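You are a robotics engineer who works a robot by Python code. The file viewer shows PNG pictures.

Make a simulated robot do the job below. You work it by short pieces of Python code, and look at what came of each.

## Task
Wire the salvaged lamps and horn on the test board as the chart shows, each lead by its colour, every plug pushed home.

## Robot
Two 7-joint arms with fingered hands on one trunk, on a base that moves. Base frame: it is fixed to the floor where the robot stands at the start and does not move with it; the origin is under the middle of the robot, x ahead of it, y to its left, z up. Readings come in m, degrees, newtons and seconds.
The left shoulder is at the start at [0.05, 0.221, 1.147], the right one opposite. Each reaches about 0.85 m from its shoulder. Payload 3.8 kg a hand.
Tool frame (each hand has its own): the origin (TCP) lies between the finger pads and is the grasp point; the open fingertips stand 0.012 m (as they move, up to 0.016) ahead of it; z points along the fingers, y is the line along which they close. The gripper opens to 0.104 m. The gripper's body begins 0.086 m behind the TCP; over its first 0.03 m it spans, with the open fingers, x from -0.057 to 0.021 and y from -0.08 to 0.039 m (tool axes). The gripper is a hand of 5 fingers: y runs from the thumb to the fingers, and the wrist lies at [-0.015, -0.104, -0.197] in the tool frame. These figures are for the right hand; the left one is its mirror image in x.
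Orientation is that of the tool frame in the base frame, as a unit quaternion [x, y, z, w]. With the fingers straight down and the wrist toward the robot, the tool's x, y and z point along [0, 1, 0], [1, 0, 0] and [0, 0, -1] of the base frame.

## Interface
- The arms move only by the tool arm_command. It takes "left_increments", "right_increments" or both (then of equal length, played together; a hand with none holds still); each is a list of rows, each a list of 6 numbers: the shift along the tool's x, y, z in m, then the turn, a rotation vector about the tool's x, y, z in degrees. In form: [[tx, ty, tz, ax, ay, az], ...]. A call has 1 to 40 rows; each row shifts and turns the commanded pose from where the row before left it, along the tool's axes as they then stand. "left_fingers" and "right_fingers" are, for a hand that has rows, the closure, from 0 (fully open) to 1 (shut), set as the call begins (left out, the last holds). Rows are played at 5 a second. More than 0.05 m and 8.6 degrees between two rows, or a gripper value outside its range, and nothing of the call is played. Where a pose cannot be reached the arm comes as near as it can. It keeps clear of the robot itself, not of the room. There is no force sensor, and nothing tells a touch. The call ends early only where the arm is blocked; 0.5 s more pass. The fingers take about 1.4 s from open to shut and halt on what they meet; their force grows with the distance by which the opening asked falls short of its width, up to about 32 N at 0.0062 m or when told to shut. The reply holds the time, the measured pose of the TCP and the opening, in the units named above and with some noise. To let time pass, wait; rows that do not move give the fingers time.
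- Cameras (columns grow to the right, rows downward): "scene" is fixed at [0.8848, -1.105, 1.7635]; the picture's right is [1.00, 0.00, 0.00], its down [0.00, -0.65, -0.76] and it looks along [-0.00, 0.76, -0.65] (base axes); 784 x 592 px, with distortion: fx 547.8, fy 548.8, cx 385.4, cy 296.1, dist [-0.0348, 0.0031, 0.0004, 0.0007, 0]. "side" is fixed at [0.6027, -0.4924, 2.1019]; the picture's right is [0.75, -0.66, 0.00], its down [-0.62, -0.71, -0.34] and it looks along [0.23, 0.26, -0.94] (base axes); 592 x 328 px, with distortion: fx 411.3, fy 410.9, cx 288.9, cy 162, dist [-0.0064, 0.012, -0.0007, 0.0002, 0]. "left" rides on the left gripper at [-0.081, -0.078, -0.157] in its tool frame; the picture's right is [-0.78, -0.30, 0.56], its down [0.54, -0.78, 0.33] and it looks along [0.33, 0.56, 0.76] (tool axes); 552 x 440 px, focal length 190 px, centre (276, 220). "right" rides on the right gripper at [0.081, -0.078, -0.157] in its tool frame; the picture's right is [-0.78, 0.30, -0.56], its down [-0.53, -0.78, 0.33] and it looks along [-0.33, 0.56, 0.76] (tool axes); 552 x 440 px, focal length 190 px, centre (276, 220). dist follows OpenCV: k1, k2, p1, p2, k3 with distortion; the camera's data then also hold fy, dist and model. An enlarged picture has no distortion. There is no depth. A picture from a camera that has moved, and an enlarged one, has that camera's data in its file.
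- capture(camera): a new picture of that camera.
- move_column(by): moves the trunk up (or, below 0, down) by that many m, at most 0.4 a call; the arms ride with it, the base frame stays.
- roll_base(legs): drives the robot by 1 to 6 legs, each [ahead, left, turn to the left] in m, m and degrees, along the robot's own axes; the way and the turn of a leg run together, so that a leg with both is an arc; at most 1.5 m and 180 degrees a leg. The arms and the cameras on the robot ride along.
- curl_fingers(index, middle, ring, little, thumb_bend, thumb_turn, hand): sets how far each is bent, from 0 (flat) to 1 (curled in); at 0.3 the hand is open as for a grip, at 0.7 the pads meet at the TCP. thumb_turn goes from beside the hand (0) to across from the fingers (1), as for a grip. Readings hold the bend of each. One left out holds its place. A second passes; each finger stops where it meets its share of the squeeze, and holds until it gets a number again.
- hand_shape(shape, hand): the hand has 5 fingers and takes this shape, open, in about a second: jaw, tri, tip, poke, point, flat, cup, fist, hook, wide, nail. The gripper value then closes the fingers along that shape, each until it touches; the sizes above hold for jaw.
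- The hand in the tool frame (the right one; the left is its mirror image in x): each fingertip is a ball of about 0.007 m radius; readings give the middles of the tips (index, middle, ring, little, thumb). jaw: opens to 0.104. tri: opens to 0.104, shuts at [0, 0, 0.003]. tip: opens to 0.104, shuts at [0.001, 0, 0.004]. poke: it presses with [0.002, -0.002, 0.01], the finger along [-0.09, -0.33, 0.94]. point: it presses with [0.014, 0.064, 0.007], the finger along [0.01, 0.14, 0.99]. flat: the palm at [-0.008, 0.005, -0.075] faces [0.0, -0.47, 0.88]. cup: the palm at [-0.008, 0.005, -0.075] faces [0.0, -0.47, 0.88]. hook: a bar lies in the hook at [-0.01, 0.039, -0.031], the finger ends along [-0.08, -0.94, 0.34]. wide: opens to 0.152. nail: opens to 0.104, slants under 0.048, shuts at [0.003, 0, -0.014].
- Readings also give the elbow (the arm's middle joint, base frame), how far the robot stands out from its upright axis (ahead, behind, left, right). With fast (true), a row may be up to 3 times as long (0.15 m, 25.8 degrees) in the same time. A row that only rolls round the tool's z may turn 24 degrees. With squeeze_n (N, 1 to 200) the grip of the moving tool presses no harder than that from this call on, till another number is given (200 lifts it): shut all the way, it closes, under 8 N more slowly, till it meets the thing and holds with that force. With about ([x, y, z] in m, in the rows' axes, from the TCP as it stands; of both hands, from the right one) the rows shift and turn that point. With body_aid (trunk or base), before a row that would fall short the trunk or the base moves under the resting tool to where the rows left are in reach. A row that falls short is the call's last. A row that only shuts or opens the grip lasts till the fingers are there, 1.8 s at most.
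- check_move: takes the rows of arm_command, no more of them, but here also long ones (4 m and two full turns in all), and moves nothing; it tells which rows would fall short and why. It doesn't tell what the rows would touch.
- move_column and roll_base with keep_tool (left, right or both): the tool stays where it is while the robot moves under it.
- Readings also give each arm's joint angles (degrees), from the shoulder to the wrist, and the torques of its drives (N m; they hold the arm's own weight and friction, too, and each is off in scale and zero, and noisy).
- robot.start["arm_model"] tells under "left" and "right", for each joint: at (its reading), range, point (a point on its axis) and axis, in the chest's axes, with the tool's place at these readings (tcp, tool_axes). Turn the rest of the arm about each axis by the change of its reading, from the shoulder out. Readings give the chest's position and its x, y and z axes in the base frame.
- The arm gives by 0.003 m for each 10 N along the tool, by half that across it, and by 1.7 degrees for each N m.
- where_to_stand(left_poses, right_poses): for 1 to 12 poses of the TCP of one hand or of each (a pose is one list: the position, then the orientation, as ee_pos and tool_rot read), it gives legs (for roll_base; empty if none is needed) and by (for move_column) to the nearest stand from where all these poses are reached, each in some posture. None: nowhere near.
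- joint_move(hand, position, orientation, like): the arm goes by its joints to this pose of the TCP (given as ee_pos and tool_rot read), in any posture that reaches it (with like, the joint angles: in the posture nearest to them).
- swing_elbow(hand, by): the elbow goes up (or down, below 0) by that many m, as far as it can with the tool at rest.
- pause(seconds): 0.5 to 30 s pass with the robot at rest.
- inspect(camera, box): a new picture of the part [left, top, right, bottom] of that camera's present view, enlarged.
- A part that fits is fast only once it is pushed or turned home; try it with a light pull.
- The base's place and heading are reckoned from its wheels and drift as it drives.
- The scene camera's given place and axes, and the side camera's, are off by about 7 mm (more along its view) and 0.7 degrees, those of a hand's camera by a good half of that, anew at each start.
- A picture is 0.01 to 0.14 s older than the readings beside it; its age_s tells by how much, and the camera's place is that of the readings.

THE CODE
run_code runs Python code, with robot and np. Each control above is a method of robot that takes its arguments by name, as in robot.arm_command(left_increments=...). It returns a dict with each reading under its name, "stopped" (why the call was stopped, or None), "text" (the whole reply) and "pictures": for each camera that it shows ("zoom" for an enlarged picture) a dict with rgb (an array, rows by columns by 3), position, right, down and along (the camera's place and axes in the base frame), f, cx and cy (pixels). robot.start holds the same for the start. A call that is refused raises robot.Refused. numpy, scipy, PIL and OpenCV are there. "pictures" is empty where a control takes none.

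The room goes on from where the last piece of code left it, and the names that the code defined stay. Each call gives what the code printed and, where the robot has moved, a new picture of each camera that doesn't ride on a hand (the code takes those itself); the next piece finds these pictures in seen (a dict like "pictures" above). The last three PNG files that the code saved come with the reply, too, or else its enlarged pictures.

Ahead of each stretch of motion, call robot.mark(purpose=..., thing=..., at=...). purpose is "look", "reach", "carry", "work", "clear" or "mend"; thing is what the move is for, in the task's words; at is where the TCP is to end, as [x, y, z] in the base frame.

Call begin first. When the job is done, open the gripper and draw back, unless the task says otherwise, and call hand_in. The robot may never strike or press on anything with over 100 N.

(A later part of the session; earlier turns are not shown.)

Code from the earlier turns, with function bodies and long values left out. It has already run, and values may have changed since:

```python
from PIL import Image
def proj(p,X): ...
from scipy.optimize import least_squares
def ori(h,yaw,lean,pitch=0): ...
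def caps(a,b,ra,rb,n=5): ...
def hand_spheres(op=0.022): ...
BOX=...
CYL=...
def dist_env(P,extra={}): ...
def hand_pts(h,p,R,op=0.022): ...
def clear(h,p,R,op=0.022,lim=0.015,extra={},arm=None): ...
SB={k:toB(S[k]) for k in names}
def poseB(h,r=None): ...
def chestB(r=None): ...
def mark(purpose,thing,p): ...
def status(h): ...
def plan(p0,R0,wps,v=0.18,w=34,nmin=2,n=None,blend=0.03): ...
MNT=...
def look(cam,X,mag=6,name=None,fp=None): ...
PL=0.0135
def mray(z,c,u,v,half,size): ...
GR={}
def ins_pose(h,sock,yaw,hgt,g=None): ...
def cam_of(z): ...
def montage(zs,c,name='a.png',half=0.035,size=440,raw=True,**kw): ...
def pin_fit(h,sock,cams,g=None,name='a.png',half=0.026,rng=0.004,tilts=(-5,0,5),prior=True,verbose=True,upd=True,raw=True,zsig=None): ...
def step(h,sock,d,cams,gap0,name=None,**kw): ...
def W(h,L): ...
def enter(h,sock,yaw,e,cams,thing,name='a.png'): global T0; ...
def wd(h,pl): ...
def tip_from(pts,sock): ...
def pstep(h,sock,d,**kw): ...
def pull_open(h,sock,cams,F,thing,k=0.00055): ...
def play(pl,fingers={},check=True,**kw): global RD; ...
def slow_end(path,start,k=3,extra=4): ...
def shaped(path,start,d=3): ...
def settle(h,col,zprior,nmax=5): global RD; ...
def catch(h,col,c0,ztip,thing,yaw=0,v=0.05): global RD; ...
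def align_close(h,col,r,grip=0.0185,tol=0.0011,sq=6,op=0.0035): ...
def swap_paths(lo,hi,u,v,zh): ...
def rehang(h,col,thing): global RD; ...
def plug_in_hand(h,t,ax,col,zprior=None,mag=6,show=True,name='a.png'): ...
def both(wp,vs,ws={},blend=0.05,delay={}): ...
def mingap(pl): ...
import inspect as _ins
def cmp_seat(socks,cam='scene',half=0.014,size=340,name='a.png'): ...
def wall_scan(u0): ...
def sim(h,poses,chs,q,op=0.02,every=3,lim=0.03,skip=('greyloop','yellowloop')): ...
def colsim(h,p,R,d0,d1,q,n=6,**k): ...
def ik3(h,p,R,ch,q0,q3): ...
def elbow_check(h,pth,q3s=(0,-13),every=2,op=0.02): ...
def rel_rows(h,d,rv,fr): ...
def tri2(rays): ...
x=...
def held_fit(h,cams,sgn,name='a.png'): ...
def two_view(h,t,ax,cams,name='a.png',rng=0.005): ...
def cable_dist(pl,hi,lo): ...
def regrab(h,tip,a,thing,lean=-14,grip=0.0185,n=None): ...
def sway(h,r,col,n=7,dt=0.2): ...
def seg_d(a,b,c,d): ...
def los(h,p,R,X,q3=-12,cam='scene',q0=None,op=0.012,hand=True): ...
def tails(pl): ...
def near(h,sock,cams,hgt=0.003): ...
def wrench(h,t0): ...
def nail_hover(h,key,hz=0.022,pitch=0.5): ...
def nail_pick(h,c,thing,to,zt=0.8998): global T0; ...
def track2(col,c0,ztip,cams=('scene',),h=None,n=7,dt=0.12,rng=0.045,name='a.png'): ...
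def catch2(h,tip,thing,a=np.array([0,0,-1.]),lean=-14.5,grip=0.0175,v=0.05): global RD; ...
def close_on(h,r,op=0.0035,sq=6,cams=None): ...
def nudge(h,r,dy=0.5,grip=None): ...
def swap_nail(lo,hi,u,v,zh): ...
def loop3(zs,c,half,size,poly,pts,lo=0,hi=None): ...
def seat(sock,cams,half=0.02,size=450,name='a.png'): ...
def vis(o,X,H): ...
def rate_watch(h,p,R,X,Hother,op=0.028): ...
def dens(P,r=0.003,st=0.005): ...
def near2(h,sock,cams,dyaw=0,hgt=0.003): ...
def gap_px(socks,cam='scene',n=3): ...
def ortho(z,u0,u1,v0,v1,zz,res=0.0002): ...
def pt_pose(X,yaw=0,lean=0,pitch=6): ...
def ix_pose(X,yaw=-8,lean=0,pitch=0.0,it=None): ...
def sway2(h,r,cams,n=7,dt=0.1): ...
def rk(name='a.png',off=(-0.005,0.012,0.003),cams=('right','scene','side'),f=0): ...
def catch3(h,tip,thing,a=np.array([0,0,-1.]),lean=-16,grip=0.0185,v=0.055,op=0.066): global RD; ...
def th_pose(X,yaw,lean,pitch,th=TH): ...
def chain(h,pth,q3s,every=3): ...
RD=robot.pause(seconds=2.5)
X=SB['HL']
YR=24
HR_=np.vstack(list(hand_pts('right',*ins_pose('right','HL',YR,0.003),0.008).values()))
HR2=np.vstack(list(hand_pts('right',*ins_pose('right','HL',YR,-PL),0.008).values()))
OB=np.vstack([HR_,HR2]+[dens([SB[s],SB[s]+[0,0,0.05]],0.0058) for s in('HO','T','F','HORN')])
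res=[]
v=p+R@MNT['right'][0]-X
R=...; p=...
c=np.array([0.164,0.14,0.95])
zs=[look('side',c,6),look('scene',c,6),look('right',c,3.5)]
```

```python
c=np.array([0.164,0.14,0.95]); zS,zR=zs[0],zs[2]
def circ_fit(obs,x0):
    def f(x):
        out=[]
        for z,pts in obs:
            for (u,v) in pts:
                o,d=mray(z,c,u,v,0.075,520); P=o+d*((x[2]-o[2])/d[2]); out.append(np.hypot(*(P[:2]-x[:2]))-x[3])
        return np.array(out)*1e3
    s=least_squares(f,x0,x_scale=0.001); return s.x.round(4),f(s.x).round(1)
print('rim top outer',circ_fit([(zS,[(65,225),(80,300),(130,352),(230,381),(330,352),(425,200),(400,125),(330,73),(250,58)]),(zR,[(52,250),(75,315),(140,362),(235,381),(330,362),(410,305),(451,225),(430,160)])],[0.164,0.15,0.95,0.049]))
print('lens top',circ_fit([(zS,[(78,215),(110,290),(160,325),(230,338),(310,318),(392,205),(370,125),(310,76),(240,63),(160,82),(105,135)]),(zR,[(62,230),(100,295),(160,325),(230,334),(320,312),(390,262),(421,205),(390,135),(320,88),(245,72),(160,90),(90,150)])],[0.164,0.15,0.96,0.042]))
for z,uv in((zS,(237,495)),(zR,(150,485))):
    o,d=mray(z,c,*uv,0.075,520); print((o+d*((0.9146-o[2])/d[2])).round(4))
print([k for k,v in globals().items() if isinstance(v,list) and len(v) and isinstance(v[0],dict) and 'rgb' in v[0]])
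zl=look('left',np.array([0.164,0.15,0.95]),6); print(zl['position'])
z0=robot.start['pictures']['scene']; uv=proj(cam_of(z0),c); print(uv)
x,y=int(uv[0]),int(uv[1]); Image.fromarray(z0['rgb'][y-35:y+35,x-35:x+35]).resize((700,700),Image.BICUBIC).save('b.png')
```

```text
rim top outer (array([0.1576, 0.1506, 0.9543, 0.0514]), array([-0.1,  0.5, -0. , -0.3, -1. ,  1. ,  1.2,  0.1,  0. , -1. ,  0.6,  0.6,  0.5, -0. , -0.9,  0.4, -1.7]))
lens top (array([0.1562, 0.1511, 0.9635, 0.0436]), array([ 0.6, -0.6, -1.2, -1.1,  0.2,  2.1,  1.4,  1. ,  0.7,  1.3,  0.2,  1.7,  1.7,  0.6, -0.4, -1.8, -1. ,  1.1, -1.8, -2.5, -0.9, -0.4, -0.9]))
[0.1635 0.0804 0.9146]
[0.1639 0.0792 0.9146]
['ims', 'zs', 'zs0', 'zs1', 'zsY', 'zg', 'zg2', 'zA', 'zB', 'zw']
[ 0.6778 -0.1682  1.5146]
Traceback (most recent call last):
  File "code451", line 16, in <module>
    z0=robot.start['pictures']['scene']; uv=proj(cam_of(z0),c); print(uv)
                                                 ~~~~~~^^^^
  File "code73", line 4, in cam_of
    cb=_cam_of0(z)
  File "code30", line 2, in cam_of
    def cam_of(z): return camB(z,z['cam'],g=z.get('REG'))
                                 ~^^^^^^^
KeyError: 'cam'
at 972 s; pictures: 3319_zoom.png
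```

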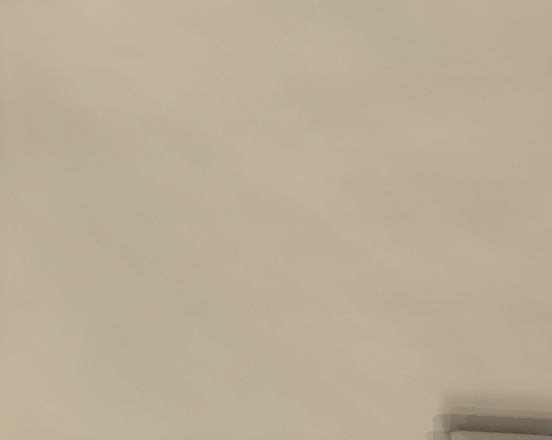

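```python
def tri_pts(h,p,R,dy=0.0,yi=0.008,ym=0.0104,yt=-0.0105):
    S_=hand_spheres(0.008+2*dy)
    S_['idxtip']=np.array([[0.0088,yi+dy,0.004,0.007]]); S_['midtip']=np.array([[-0.009,ym+dy,0.0035,0.007]])
    S_['idx']=np.array(caps([.0088,yi+dy,.004],[.0092,yi+.010+dy*.85,-.010],.007,.008,3)+caps([.0092,yi+.010+dy*.85,-.010],[.010,.029+dy*.5,-.034],.008,.0095)+caps([.010,.029+dy*.5,-.034],[.012,.029,-.08],.0095,.01))
    S_['mid']=np.array(caps([-.009,ym+dy,.0035],[-.0088,ym+.010+dy*.85,-.010],.007,.008,3)+caps([-.0088,ym+.010+dy*.85,-.010],[-.008,.032+dy*.5,-.034],.008,.0095)+caps([-.008,.032+dy*.5,-.034],[-.007,.032,-.078],.0095,.01))
    S_['thtip']=np.array([[0,yt-dy,0.0025,0.0078]])
    o={}
    for k,v in S_.items():
        v=np.array(v).copy()
        if h=='left': v[:,0]*=-1
        o[k]=np.c_[v[:,:3]@R.T+p,v[:,3]]
    return o
CYL['head']=(0.1585,0.1505,0.0514,0.9548); CYL['lens']=(0.1585,0.1505,0.045,0.9645)
def clear3(h,p,R,dy=0.0,lim=0.012,**kw):
    o=[]
    for k,P in tri_pts(h,p,R,dy,**kw).items():
        for e,d in dist_env(P).items():
            if d<lim and e!='board': o.append((round(d*1000,1),k,e))
    return sorted(o)
print(GR['left'])
for yaw in(0,40,55,70,80,90,100,110):
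    cl=[clear3('left',*ins_pose('left','HEAD',yaw,hh),dy) for hh,dy in((0.012,0),(0.003,0),(-0.006,0),(-PL,0),(-PL,0.009))]
    p,R=ins_pose('left','HEAD',yaw,-PL); qs=[]
    for q3 in(-30,-60,-90):
        q=np.array([60,10,q3,80,20,-70,60.])
        for yy in np.linspace(0,yaw,5): q,e,P=ik3('left',*ins_pose('left','HEAD',yy,-PL),chestB(),q,q3)
        qs.append(q[4:].round(0).tolist())
    print(yaw,wd('left',[(p,R)])[1],[c[0] if c else None for c in cl],qs)
print(robot.start['arm_model']['left']['range'])
for yaw in(10,20,24,30,35): print(yaw,clear3('right',*ins_pose('right','HL',yaw,-PL),0,lim=0.02,yi=0.0096)[:5],clear3('right',*ins_pose('right','HL',yaw,-PL),0.01,lim=0.012,yi=0.0096)[:3])
```

```text
(array([0.0058, 0.0011, 0.0329]), array([0.1701, 0.0104, 0.9854]))
0 [0.476] [(np.float64(-0.8), 'mid', 'lens'), (np.float64(-5.0), 'mid', 'lens'), (np.float64(-8.2), 'mid', 'head'), (np.float64(-11.4), 'mid', 'head'), (np.float64(-15.8), 'mid', 'head')] [[19.0, -73.0, 34.0], [35.0, -63.0, 55.0], [45.0, -52.0, 70.0]]
40 [0.488] [(np.float64(1.7), 'idx', 'head'), (np.float64(-2.8), 'idx', 'head'), (np.float64(-6.7), 'idx', 'head'), (np.float64(-8.7), 'idx', 'head'), (np.float64(-12.4), 'idx', 'head')] [[-12.0, -90.0, 70.0], [15.0, -89.0, 93.0], [36.0, -81.0, 110.0]]
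55 [0.507] [(np.float64(1.1), 'idx', 'head'), (np.float64(-2.1), 'idx', 'head'), (np.float64(-4.5), 'idx', 'head'), (np.float64(-5.6), 'idx', 'head'), (np.float64(-8.3), 'idx', 'head')] [[-20.0, -96.0, 82.0], [12.0, -98.0, 105.0], [37.0, -90.0, 122.0]]
70 [0.531] [(np.float64(1.5), 'idx', 'head'), (np.float64(-0.2), 'idx', 'head'), (np.float64(-1.0), 'idx', 'head'), (np.float64(-1.1), 'idx', 'head'), (np.float64(-2.1), 'idx', 'head')] [[-24.0, -103.0, 95.0], [12.0, -105.0, 116.0], [41.0, -97.0, 132.0]]
80 [0.55] [(np.float64(2.2), 'idx', 'head'), (np.float64(1.6), 'idx', 'head'), (np.float64(1.6), 'idx', 'head'), (np.float64(1.6), 'idx', 'head'), (np.float64(0.9), 'idx', 'head')] [[-25.0, -107.0, 104.0], [12.0, -109.0, 124.0], [44.0, -101.0, 139.0]]
90 [0.569] [(np.float64(3.3), 'idx', 'head'), (np.float64(2.9), 'idx', 'head'), (np.float64(2.9), 'idx', 'head'), (np.float64(2.9), 'idx', 'head'), (np.float64(3.8), 'idx', 'head')] [[-23.0, -110.0, 114.0], [14.0, -112.0, 131.0], [48.0, -104.0, 145.0]]
100 [0.588] [(np.float64(4.7), 'idx', 'head'), (np.float64(4.4), 'idx', 'head'), (np.float64(4.4), 'idx', 'head'), (np.float64(4.4), 'idx', 'head'), (np.float64(7.0), 'idx', 'head')] [[-20.0, -113.0, 124.0], [17.0, -113.0, 139.0], [51.0, -106.0, 150.0]]
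110 [0.606] [(np.float64(6.4), 'idx', 'head'), (np.float64(6.1), 'idx', 'head'), (np.float64(6.1), 'idx', 'head'), (np.float64(6.1), 'idx', 'head'), (np.float64(8.7), 'thtip', 'head')] [[-15.0, -113.0, 135.0], [21.0, -112.0, 146.0], [55.0, -106.0, 154.0]]
[[-66.0, 170.0], [-23.0, 147.0], [-147.0, 147.0], [2.0, 144.0], [-164.0, 164.0], [-115.0, 115.0], [-172.0, 172.0]]
10 [(np.float64(-4.5), 'lit', 'tailF'), (np.float64(3.2), 'ring', 'tailF'), (np.float64(9.5), 'lit', 'plugF'), (np.float64(9.6), 'ring', 'plugF')] [(np.float64(-4.5), 'lit', 'tailF'), (np.float64(3.2), 'ring', 'tailF'), (np.float64(9.5), 'lit', 'plugF')]
20 [(np.float64(0.8), 'lit', 'tailF'), (np.float64(5.5), 'ring', 'tailF'), (np.float64(10.5), 'lit', 'plugF'), (np.float64(12.1), 'ring', 'plugF')] [(np.float64(0.8), 'lit', 'tailF'), (np.float64(5.5), 'ring', 'tailF'), (np.float64(10.5), 'lit', 'plugF')]
24 [(np.float64(4.0), 'lit', 'tailF'), (np.float64(6.9), 'ring', 'tailF'), (np.float64(11.9), 'lit', 'plugF'), (np.float64(13.6), 'ring', 'plugF')] [(np.float64(4.0), 'lit', 'tailF'), (np.float64(6.9), 'ring', 'tailF'), (np.float64(11.9), 'lit', 'plugF')]
30 [(np.float64(8.5), 'lit', 'tailF'), (np.float64(9.8), 'ring', 'tailF'), (np.float64(14.8), 'lit', 'plugF'), (np.float64(16.2), 'ring', 'plugF')] [(np.float64(8.5), 'lit', 'tailF'), (np.float64(9.8), 'ring', 'tailF')]
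35 [(np.float64(11.8), 'ring', 'tailF'), (np.float64(12.2), 'lit', 'tailF'), (np.float64(17.7), 'lit', 'plugF'), (np.float64(18.7), 'ring', 'plugF'), (np.float64(20.0), 'th', 'tailF')] [(np.float64(11.8), 'ring', 'tailF')]
at 972 s; pictures: none, as the robot has not moved
```

```python
for yaw in(-70,-85,-100): print(yaw,clear3('left',*ins_pose('left','HEAD',yaw,-PL))[:3])
X=SB['HL']; YR=26; tgt=ins_pose('right','HL',YR,0.012)
wp={'right':[(np.array([0.375,0.03,1.15]),ori('right',6,-16,0)),(np.array([0.378,-0.003,1.075]),ori('right',18,-15,2)),(tgt[0]+[0.002,-0.003,0.045],tgt[1]),(tgt[0]+[0,0,0.008],tgt[1]),tgt],
    'left':W('left',[((0.275,0.08,1.42),(-56,38,10)),((0.20,0.035,1.27),(-24,4,8)),((0.16,-0.015,1.135),(3,-22,10))])}
pR=slow_end(plan(*poseB('right'),wp['right'],v=0.085,w=25,blend=0.04),poseB('right'),k=3,extra=3); pR=[poseB('right')]*4+pR; pL=plan(*poseB('left'),wp['left'],v=0.13,w=34,blend=0.05)
n=max(len(pL),len(pR)); pl={'left':pL+[pL[-1]]*(n-len(pL)),'right':pR+[pR[-1]]*(n-len(pR))}; print(n,len(pL),len(pR)); m=mingap(pl); tails(pl)
print([clear3('right',*x,0,lim=0.015,yi=0.0096)[:1] for x in pl['right'][-10::2]])
HR_=np.vstack(list(tri_pts('right',*ins_pose('right','HL',YR,0.003)).values())); print(rate_watch('left',*pL[-1],X,HR_,op=0.008))
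o=pL[-1][0]+pL[-1][1]@MNT['left'][0]; print([round(vis(o,X+[0,0,dz],OB)*1e3,1) for dz in(0,0.008)])
tl=max(np.linalg.norm((a+Ra@(GR['left'][0]-GR['left'][1]*0.0495))-(b+Rb@(GR['right'][0]-GR['right'][1]*0.0495))) for (a,Ra),(b,Rb) in list(zip(pl['left'],pl['right']))[3:])
if m>0.04 and tl<0.39:
    mark('carry','blue lead plug to HL',tgt[0])
    if play(pl):
        status('left'); status('right'); print(RD['left_fingertips'],RD['right_fingertips'])
        cams=['right','left','scene']; tip,a,zs=pin_fit('right','HL',cams,rng=0.005,tilts=(-12,-8,-4,0,4,8,12))
```

```text
-70 [(np.float64(-11.6), 'ring', 'lens'), (np.float64(-4.2), 'lit', 'lens'), (np.float64(-3.3), 'mid', 'head')]
-85 [(np.float64(-10.2), 'ring', 'lens'), (np.float64(-4.2), 'lit', 'lens'), (np.float64(-1.9), 'ring', 'head')]
-100 [(np.float64(-7.5), 'ring', 'lens'), (np.float64(-4.2), 'lit', 'lens'), (np.float64(-0.5), 'ring', 'head')]
24 21 24
min gap 0.115 dist [0.4, 0.36, 0.32, 0.29, 0.28, 0.28, 0.28, 0.27, 0.27, 0.26, 0.26, 0.26]
tail to tail [0.382, 0.371, 0.352, 0.33, 0.31, 0.294, 0.283, 0.277, 0.275, 0.274, 0.275, 0.275, 0.276, 0.275, 0.272, 0.269, 0.267, 0.266, 0.264, 0.264, 0.266, 0.267, 0.267, 0.268]
[[], [], [], [], []]
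{'px': array([135.,  54.]), 'dist': np.float64(0.437), 'az': -146, 'el': 61, 'vo': 8, 'vs': 53, 'gap': 187}
[np.float64(6.6), np.float64(5.0)]
left p [ 0.1591 -0.0151  1.1366] q [87.7, 64.3, -83.6, 129.7, 50.2, -59.6, 84.0] elb [-0.209 -0.317  1.276] op 0.0045 tips [-0.0076, 0.0054, 0.0039] [0.0001, -0.0085, 0.0015] stop None
right p [ 0.3607 -0.0028  0.9613] q [78.6, 55.2, -97.6, 107.4, 62.7, -33.8, 42.0] elb [ 0.706 -0.285  1.234] op 0.0074 tips [0.0092, 0.0092, 0.0041] [0.0004, -0.0114, 0.002] stop None
[[-0.0076, 0.0054, 0.0039], [0.0099, 0.0111, 0.0045], [0.0254, -0.0063, -0.0612], [0.0357, -0.007, -0.066], [0.0001, -0.0085, 0.0015]] [[0.0092, 0.0092, 0.0041], [-0.0087, 0.009, 0.0033], [-0.0256, -0.0042, -0.0661], [-0.0366, -0.0051, -0.0706], [0.0004, -0.0114, 0.002]]
right [-0.2  0.6] 53; left [-2.2 -0.7] 77; fit n [18, 20, 8] inl 0.91
right tip [-7.6 -1.  35.2] axis [-0.226 -0.073  0.971] tilt 13.7 at tips xy [-0.2  1.4] grip from front 19.2 | board tip [ 0.3589 -0.0024  0.9253] axis [-0.017 -0.023 -1.   ]
  pin - socket (mm) [-0.24 -2.3  10.64] lean (u,v) [1.  1.3]
at 977 s; pictures: scene, side, a.png
```

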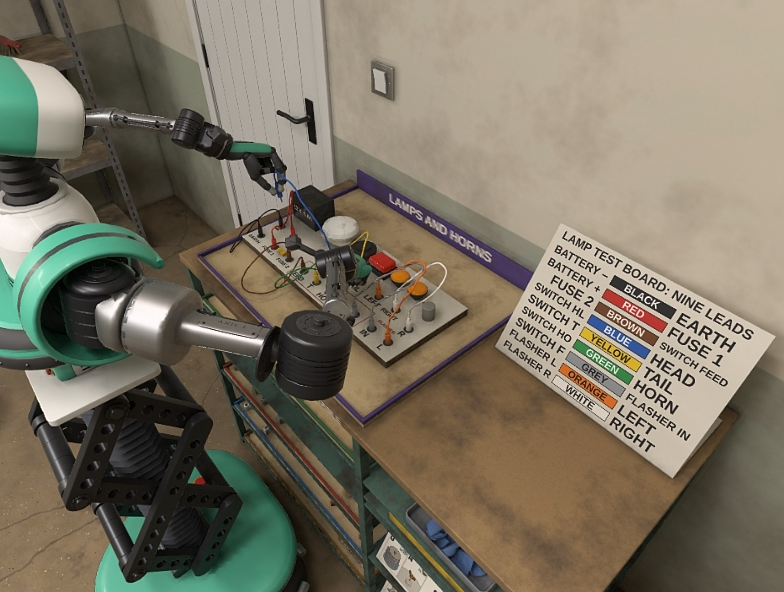

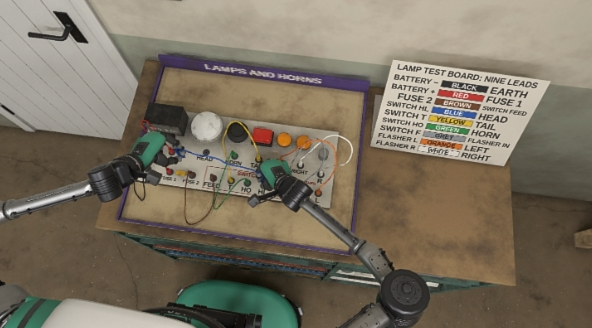

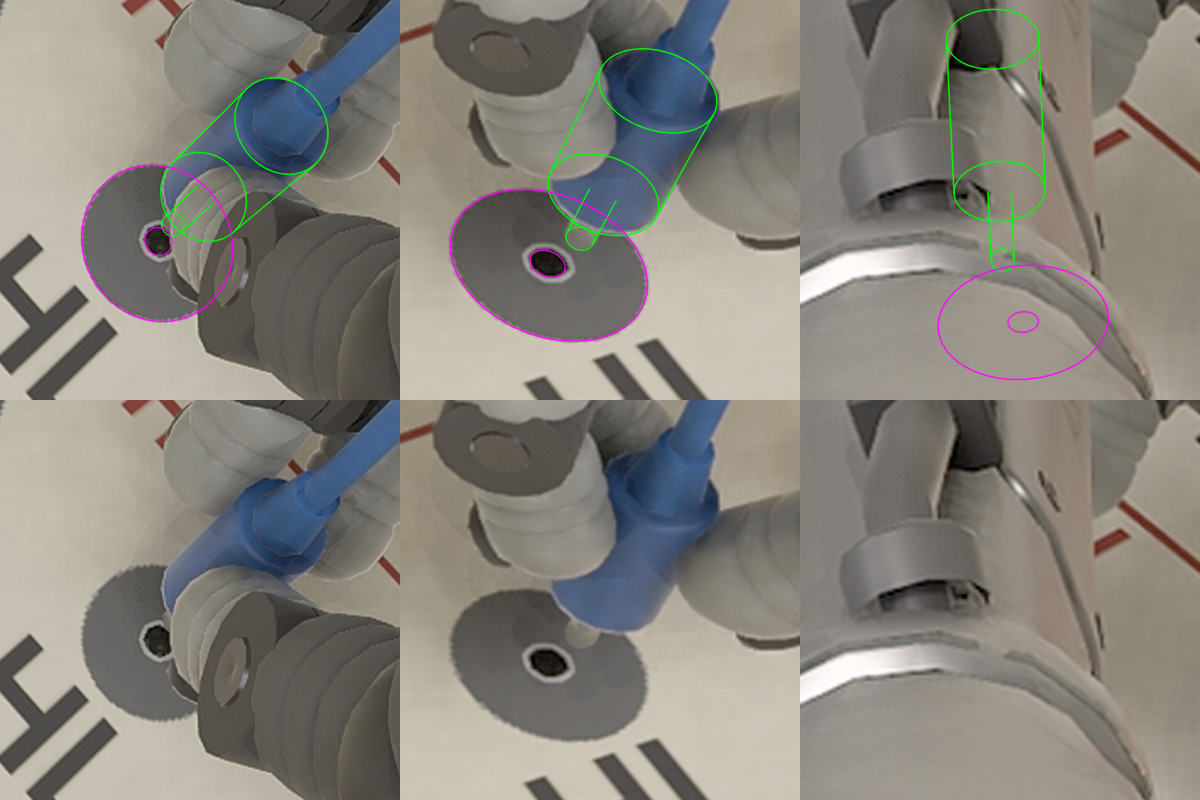

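```python
cams=['right','left']; tip,a,zs=pin_fit('right','HL',cams,rng=0.002,tilts=(-3,0,3),name='a.png')
rl=two_view('left',GR['left'][0],GR['left'][1],['left','scene','side'],name='b.png',rng=0.005)
```

```text
right [-0.2  0.6] 53; left [-2.2 -0.7] 78; fit n [19, 18] inl 0.93
right tip [-7.7 -0.8 35.1] axis [-0.232 -0.06   0.971] tilt 13.8 at tips xy [-0.1  1.2] grip from front 19.1 | board tip [ 0.3589 -0.0022  0.9253] axis [-0.017 -0.008 -1.   ]
  pin - socket (mm) [-0.25 -2.09 10.72] lean (u,v) [1.  0.5]
fit n [7, 32, 16] inl 0.95
left tip [ 7.8 -1.  34.8] axis [ 0.171 -0.117  0.978] tilt 12.0 at tips xy [2.3 2.7] grip from front 18.5 | board tip [ 0.1644 -0.01    1.1017] axis [ 0.198  0.057 -0.979]
at 977 s; pictures: a.png, b.png
```

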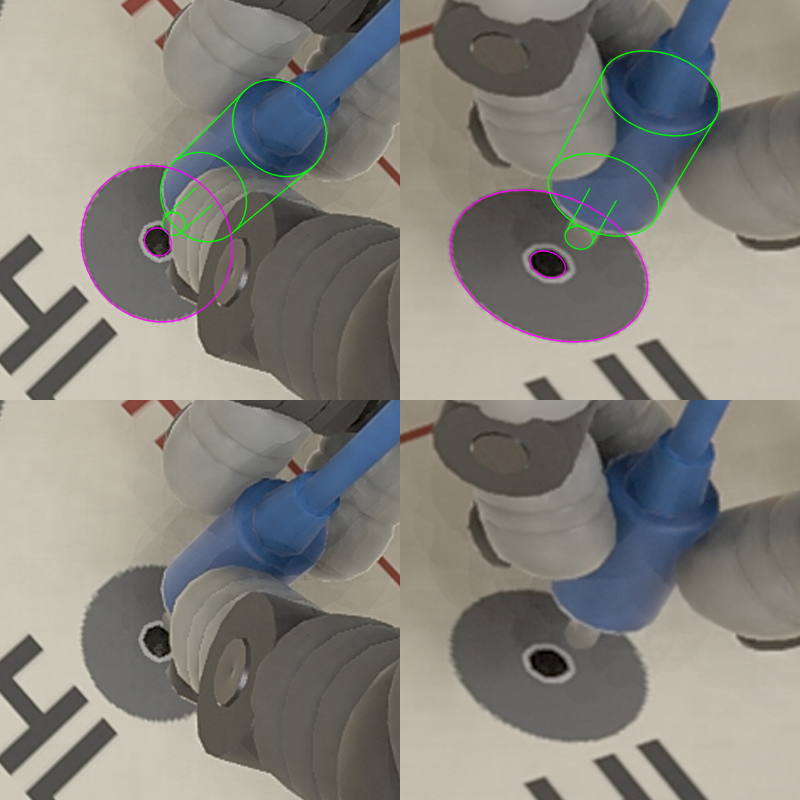

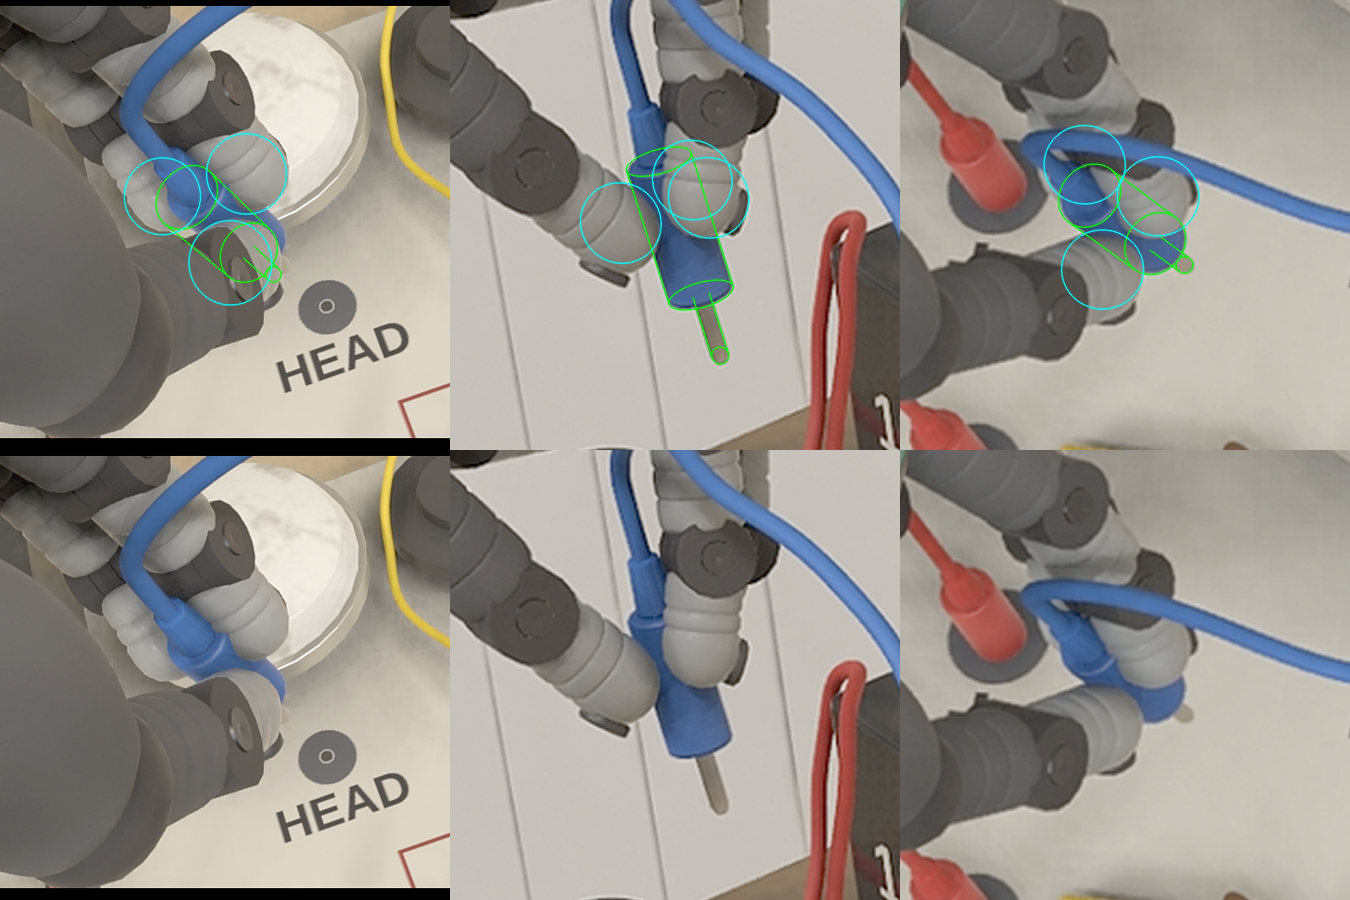

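```python
print(clear3('right',*ins_pose('right','HL',YR,-PL),0,lim=0.016,yi=0.0096))
e=near2('right','HL',cams,dyaw=0,hgt=0.003)
```

```text
[(np.float64(5.6), 'lit', 'tailF'), (np.float64(8.5), 'ring', 'tailF'), (np.float64(13.5), 'lit', 'plugF'), (np.float64(15.1), 'ring', 'plugF')]
right [0.3 0. ] 53; left [-2.3 -0.6] 72; fit n [15, 16] inl 0.95
  pin - socket (mm) [-0.05  0.73  2.91] lean (u,v) [ 0.1 -0.3] in tool [-7.7 -1.2 35.3]
at 978 s; pictures: scene, side, a.png
```

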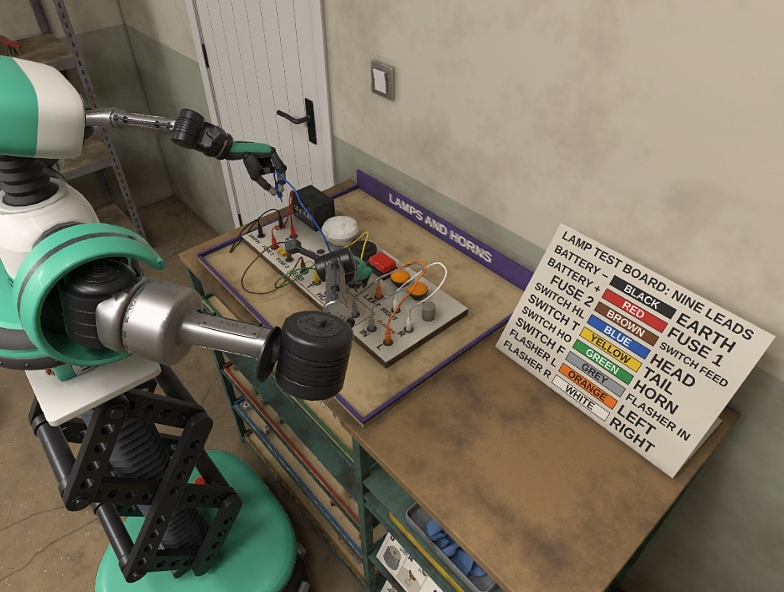

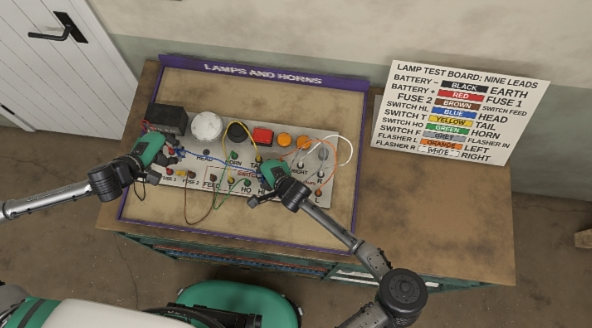

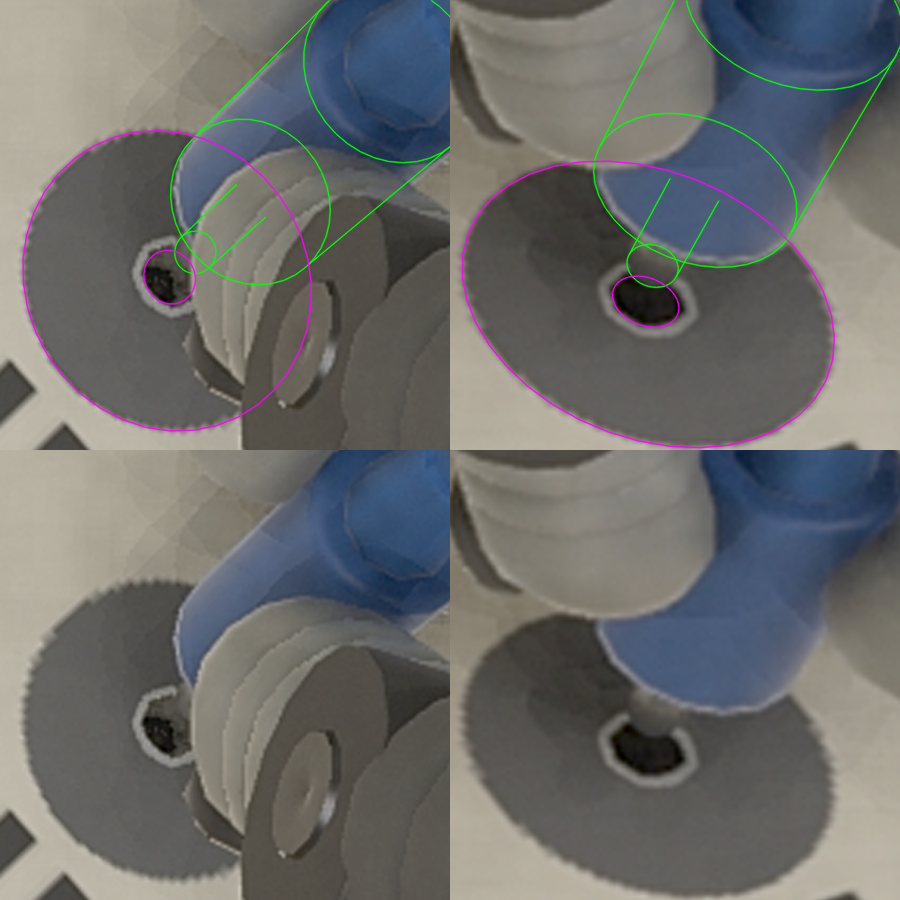

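```python
e=np.array([-0.00005,0.0007,0.0029]); yd=np.array([np.sin(np.radians(YR)),-np.cos(np.radians(YR))])
g,a,F=enter('right','HL',YR,e,cams,'blue lead plug into HL',name='b.png'); print(RD['right_fingertips'])
if g<0.0112 and F[2]<6 and np.degrees(np.linalg.norm(a[:2]))<6:
    g,a,F=step('right','HL',np.r_[np.clip(a[:2]*0.012,-0.001,0.001)+yd*0.0004,-0.0075],cams,0.005,name='a.png',fingers=1,squeeze_n=10); print(RD['right_fingertips'])
```

```text
F [ 0.7 -0.2  3.5] [[-11.4, 2.9, 29.5], [4.4, 10.5, 26.1], [4.8, -10.0, 28.2]]
right shift [-0.4  0.3] 46; left shift [-2.3 -0.5] 58; fit n [16, 13] inl 0.95
HL gap 8.7 mm (search 7.5) lean (u,v) deg [ 0.7 -0.3]
[[0.0092, 0.0092, 0.0041], [-0.0087, 0.009, 0.0033], [-0.0256, -0.0042, -0.0661], [-0.0366, -0.0051, -0.0706], [0.0004, -0.0095, 0.002]]
moved [ 0.8  0.1 -4.6] F [ 0.5 -0.3  6.7] [[-9.5, 2.2, 24.9], [5.8, 10.9, 20.5], [6.5, -9.2, 23.7]]
right shift [-1.   0.3] 43; left shift [-2.2 -0.6] 47; fit n [12, 11] inl 0.97
HL gap 4.9 mm (search 4.0) lean (u,v) deg [-0.   1.8]
[[0.0086, 0.008, 0.0038], [-0.0096, 0.0089, 0.0041], [-0.0256, -0.0042, -0.0661], [-0.0366, -0.0051, -0.0706], [-0.0007, -0.0093, 0.0017]]
at 980 s; pictures: scene, side, b.png, a.png
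```

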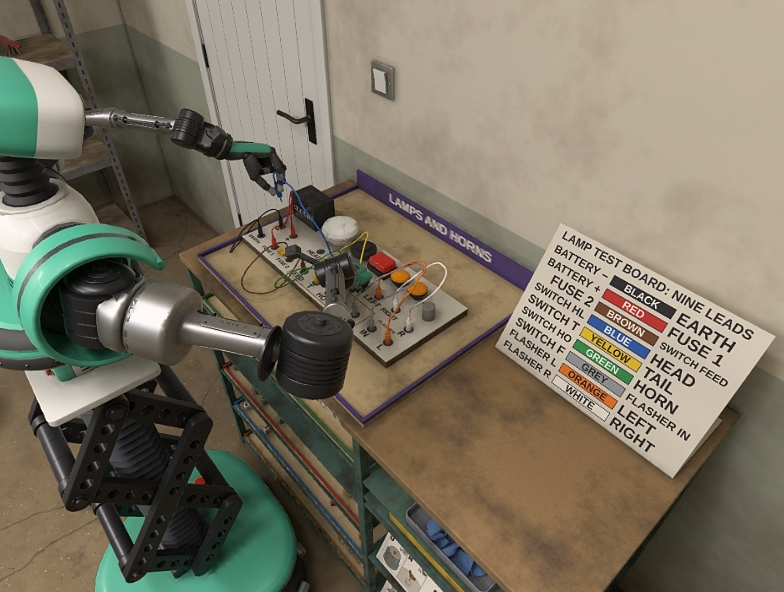

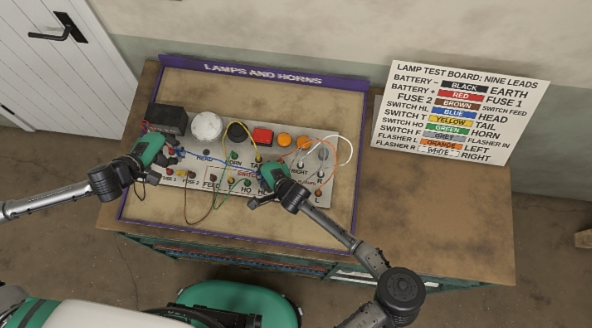

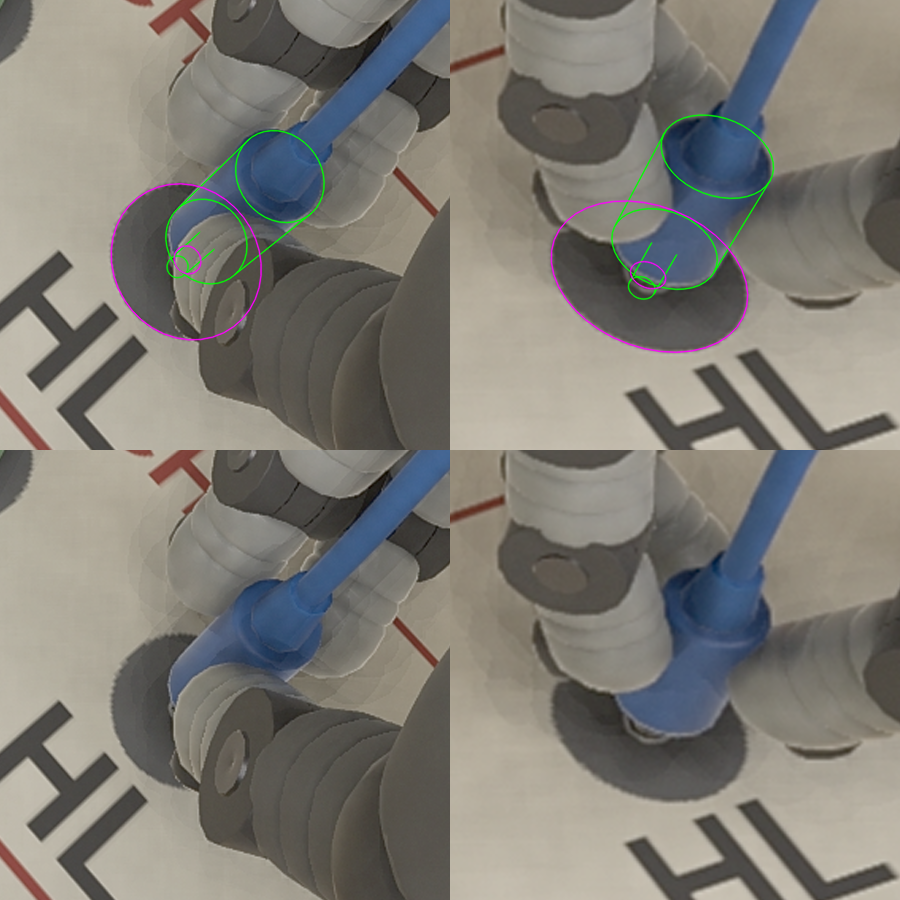

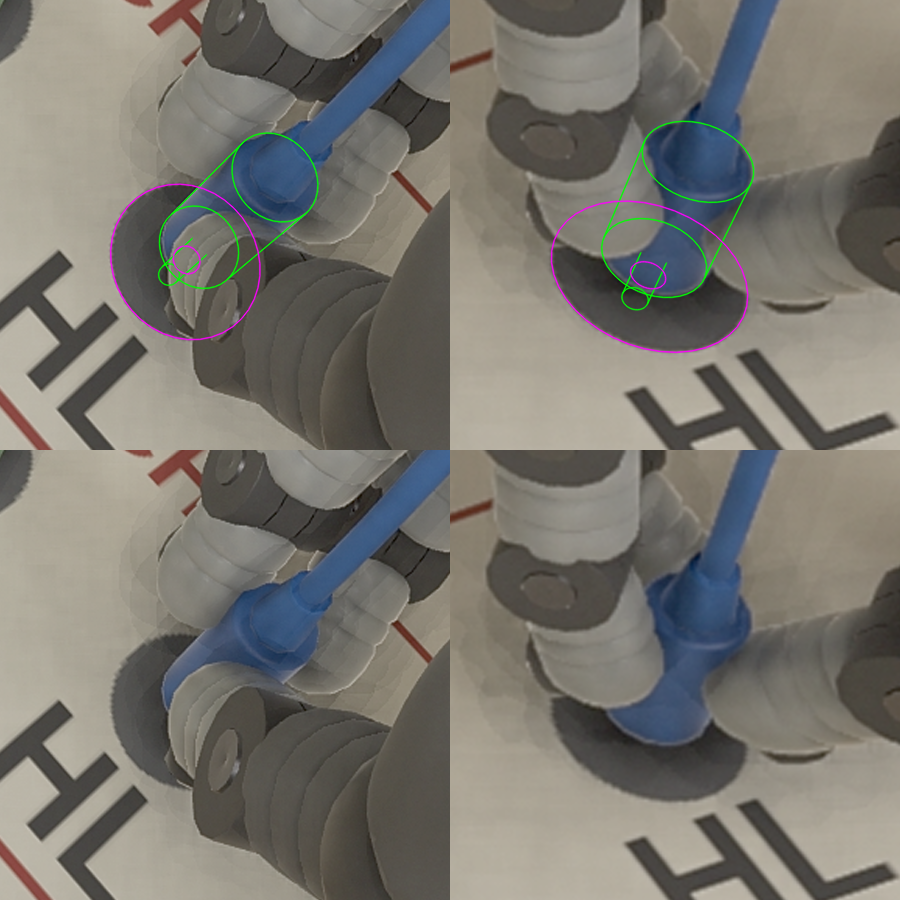

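```python
g,a,F=step('right','HL',[0.0002,-0.0012,-0.0075],cams,0.001,name='b.png'); print(RD['right_fingertips'])
seat('HL',['right','left','scene'])
```

```text
moved [-1.5 -1.1 -7.3] F [1.  0.6 8.5] [[-11.0, 1.0, 18.4], [4.3, 9.9, 13.2], [3.7, -9.5, 16.0]]
right shift [0.5 0.3] 30; left shift [-2.4 -0.7] 34; fit n [10, 4] inl 1.00
HL gap 2.7 mm (search 3.0) lean (u,v) deg [-0.8 -7.4]
[[0.0088, 0.0079, 0.0031], [-0.0096, 0.0089, 0.0041], [-0.0256, -0.0042, -0.0661], [-0.0366, -0.0051, -0.0706], [0.0, -0.0081, 0.0024]]
at 981 s; pictures: scene, side, b.png, a.png
```

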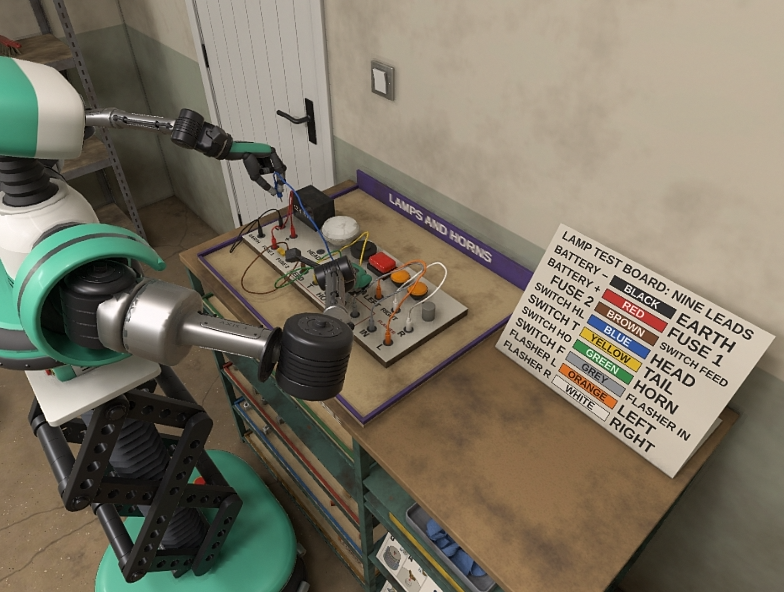

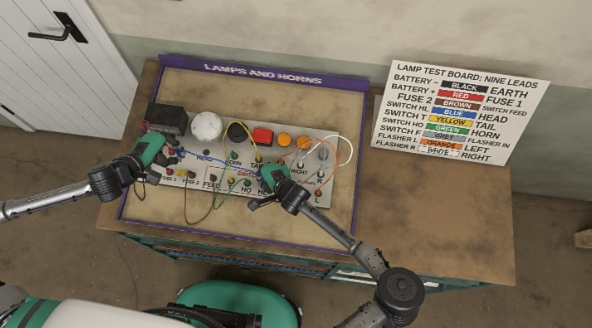

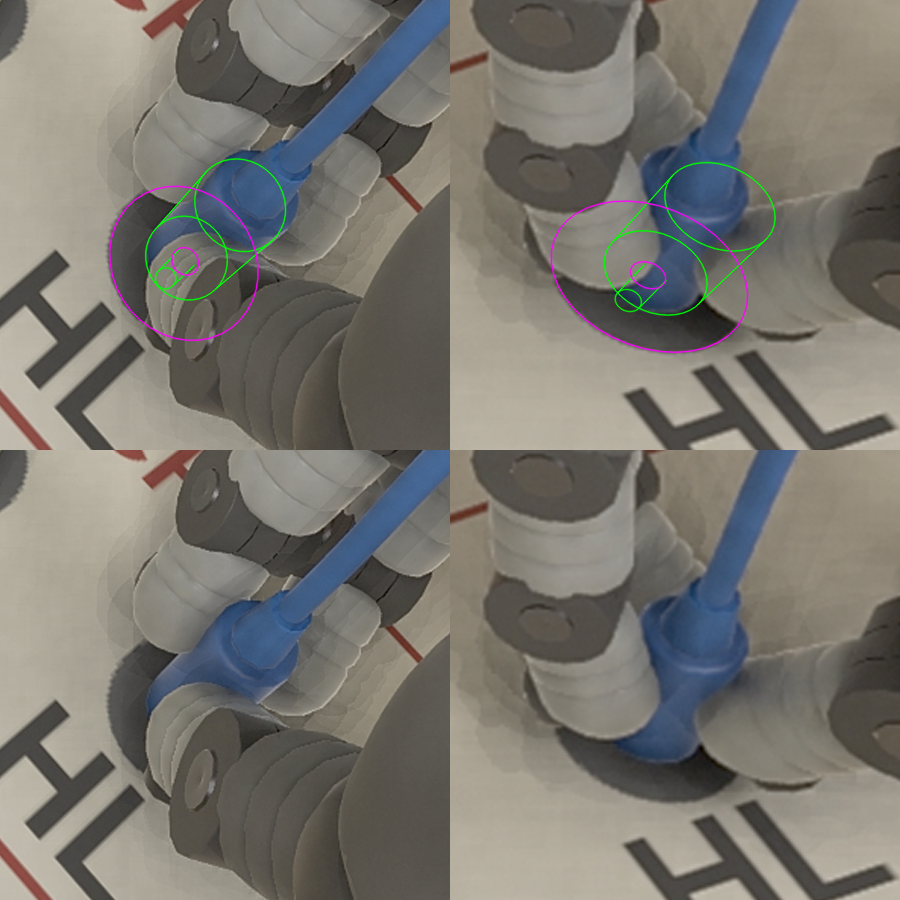

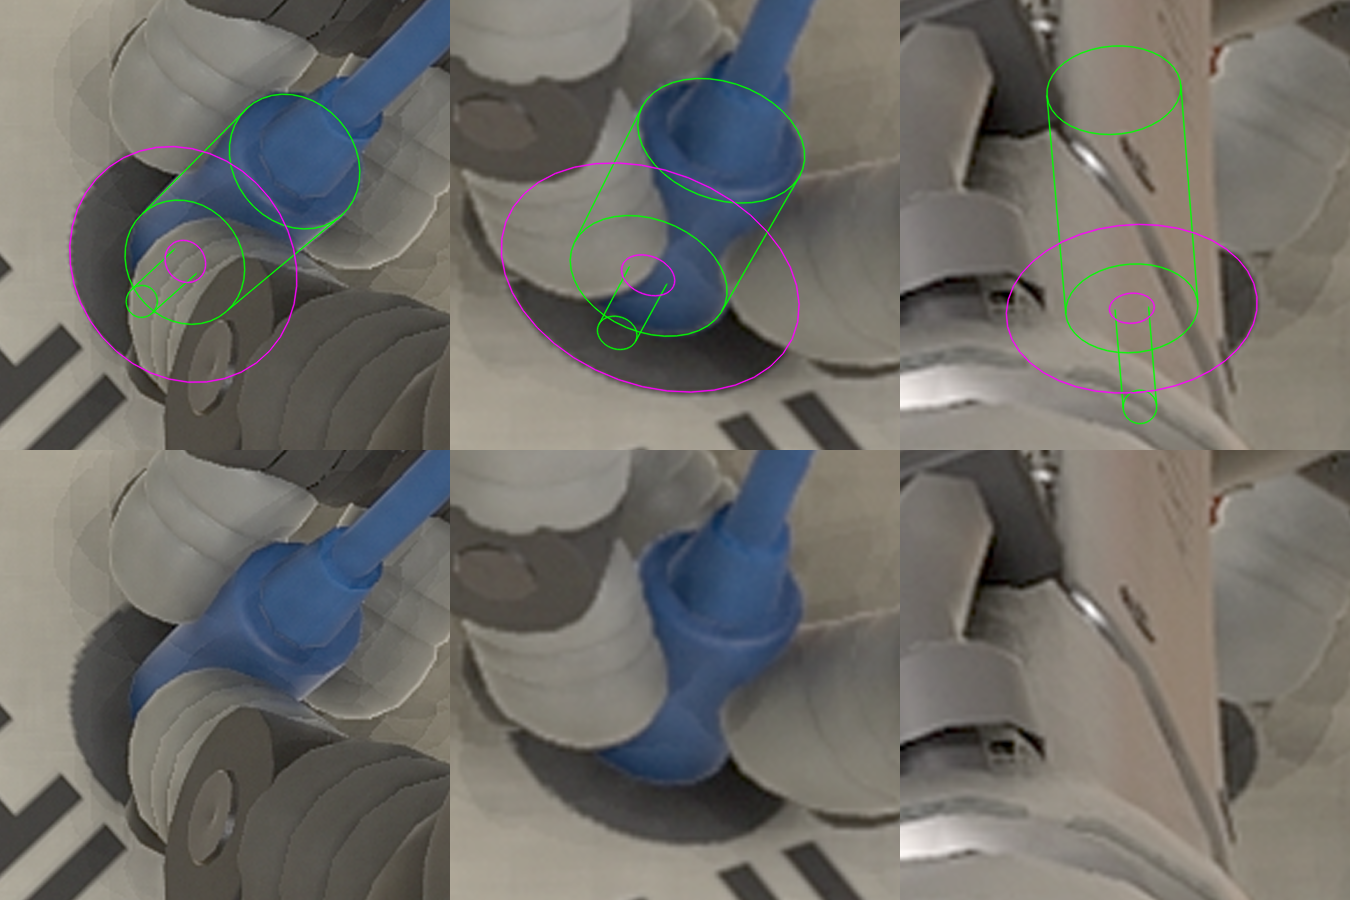

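```python
F=pstep('right','HL',[0.0003,-0.0002,-0.003])
seat('HL',['right','left'],half=0.018,size=600)
```

```text
cmd [ 0.3 -0.2 -3. ] moved [ 1.3  0.9 -1.9] F [-1.1  3.6  9.1] [[-9.8, 1.9, 16.5], [5.6, 10.8, 11.4], [5.3, -9.0, 14.7]] [ 0.0079  0.0089 -0.0085]
at 982 s; pictures: scene, side, a.png
```

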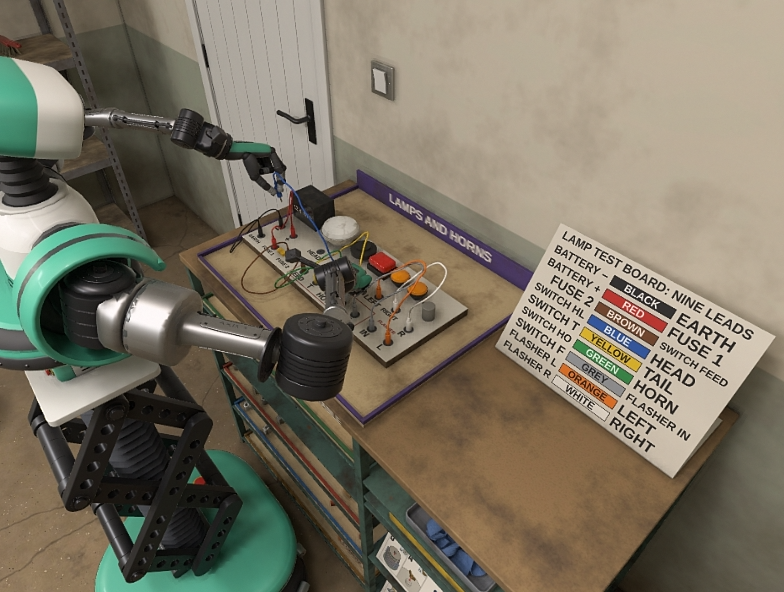

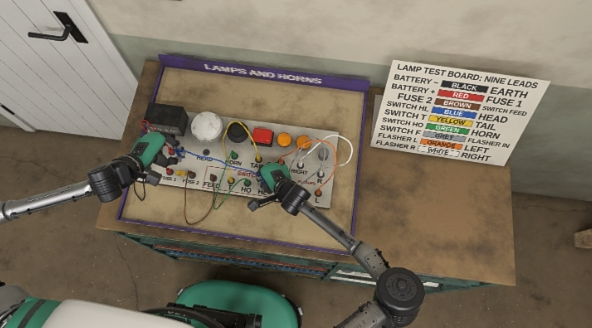

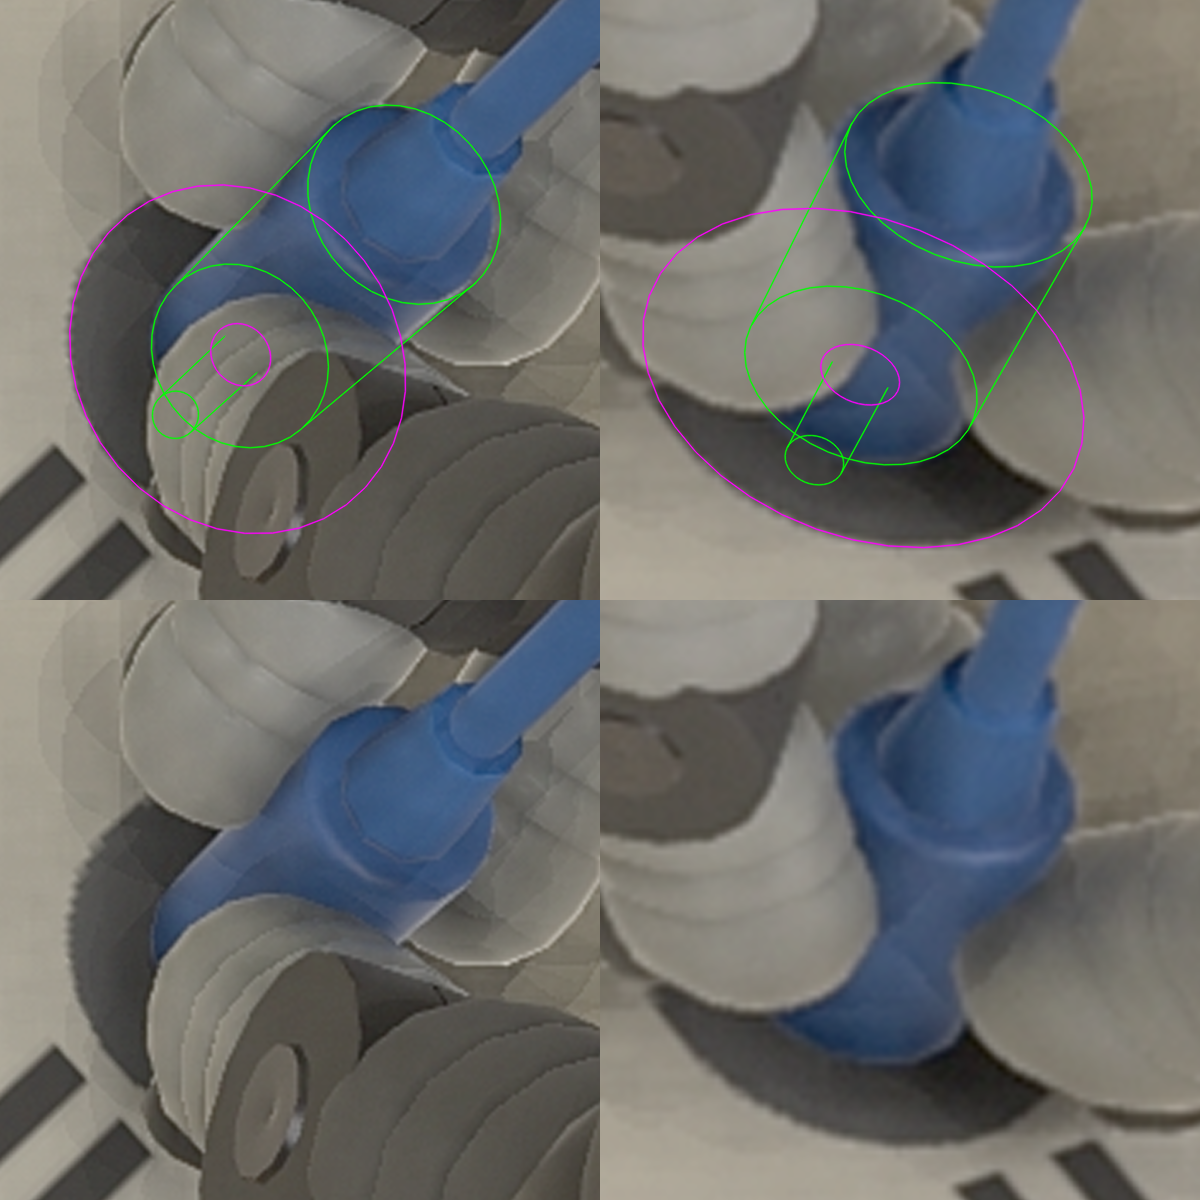

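```python
g,a=pull_open('right','HL',cams,F,'blue lead plug in HL',k=0.0007)
CYL['plugHL']=(SB['HL'][0],SB['HL'][1],0.006,0.951); print(gap_px(['HL','HO'],cam='left'))
seat('HL',['right','left','scene'],name='b.png')
c=np.array([0.26,0.04,1.02]); zs=[look('side',c,4),look('scene',c,5),look('left',c,1.2)]
montage(zs,c,name='c.png',half=0.15,size=520,raw=False)
```

```text
pull [-1.3  2.8 -1.9] [[-9.7, 2.0, 18.8], [4.7, 10.3, 14.4], [6.4, -9.9, 17.4]]
0.0258
right shift [-0.8 -0.9] 68; left shift [-0.4 -1.1] 64; fit n [18, 26] inl 0.98
HL gap 0.4 mm (search 0.5) lean (u,v) deg [ 0.7 -1. ]
{'HL': 0.57, 'HO': 0.19}
at 985 s; pictures: scene, side, a.png, b.png, c.png
```

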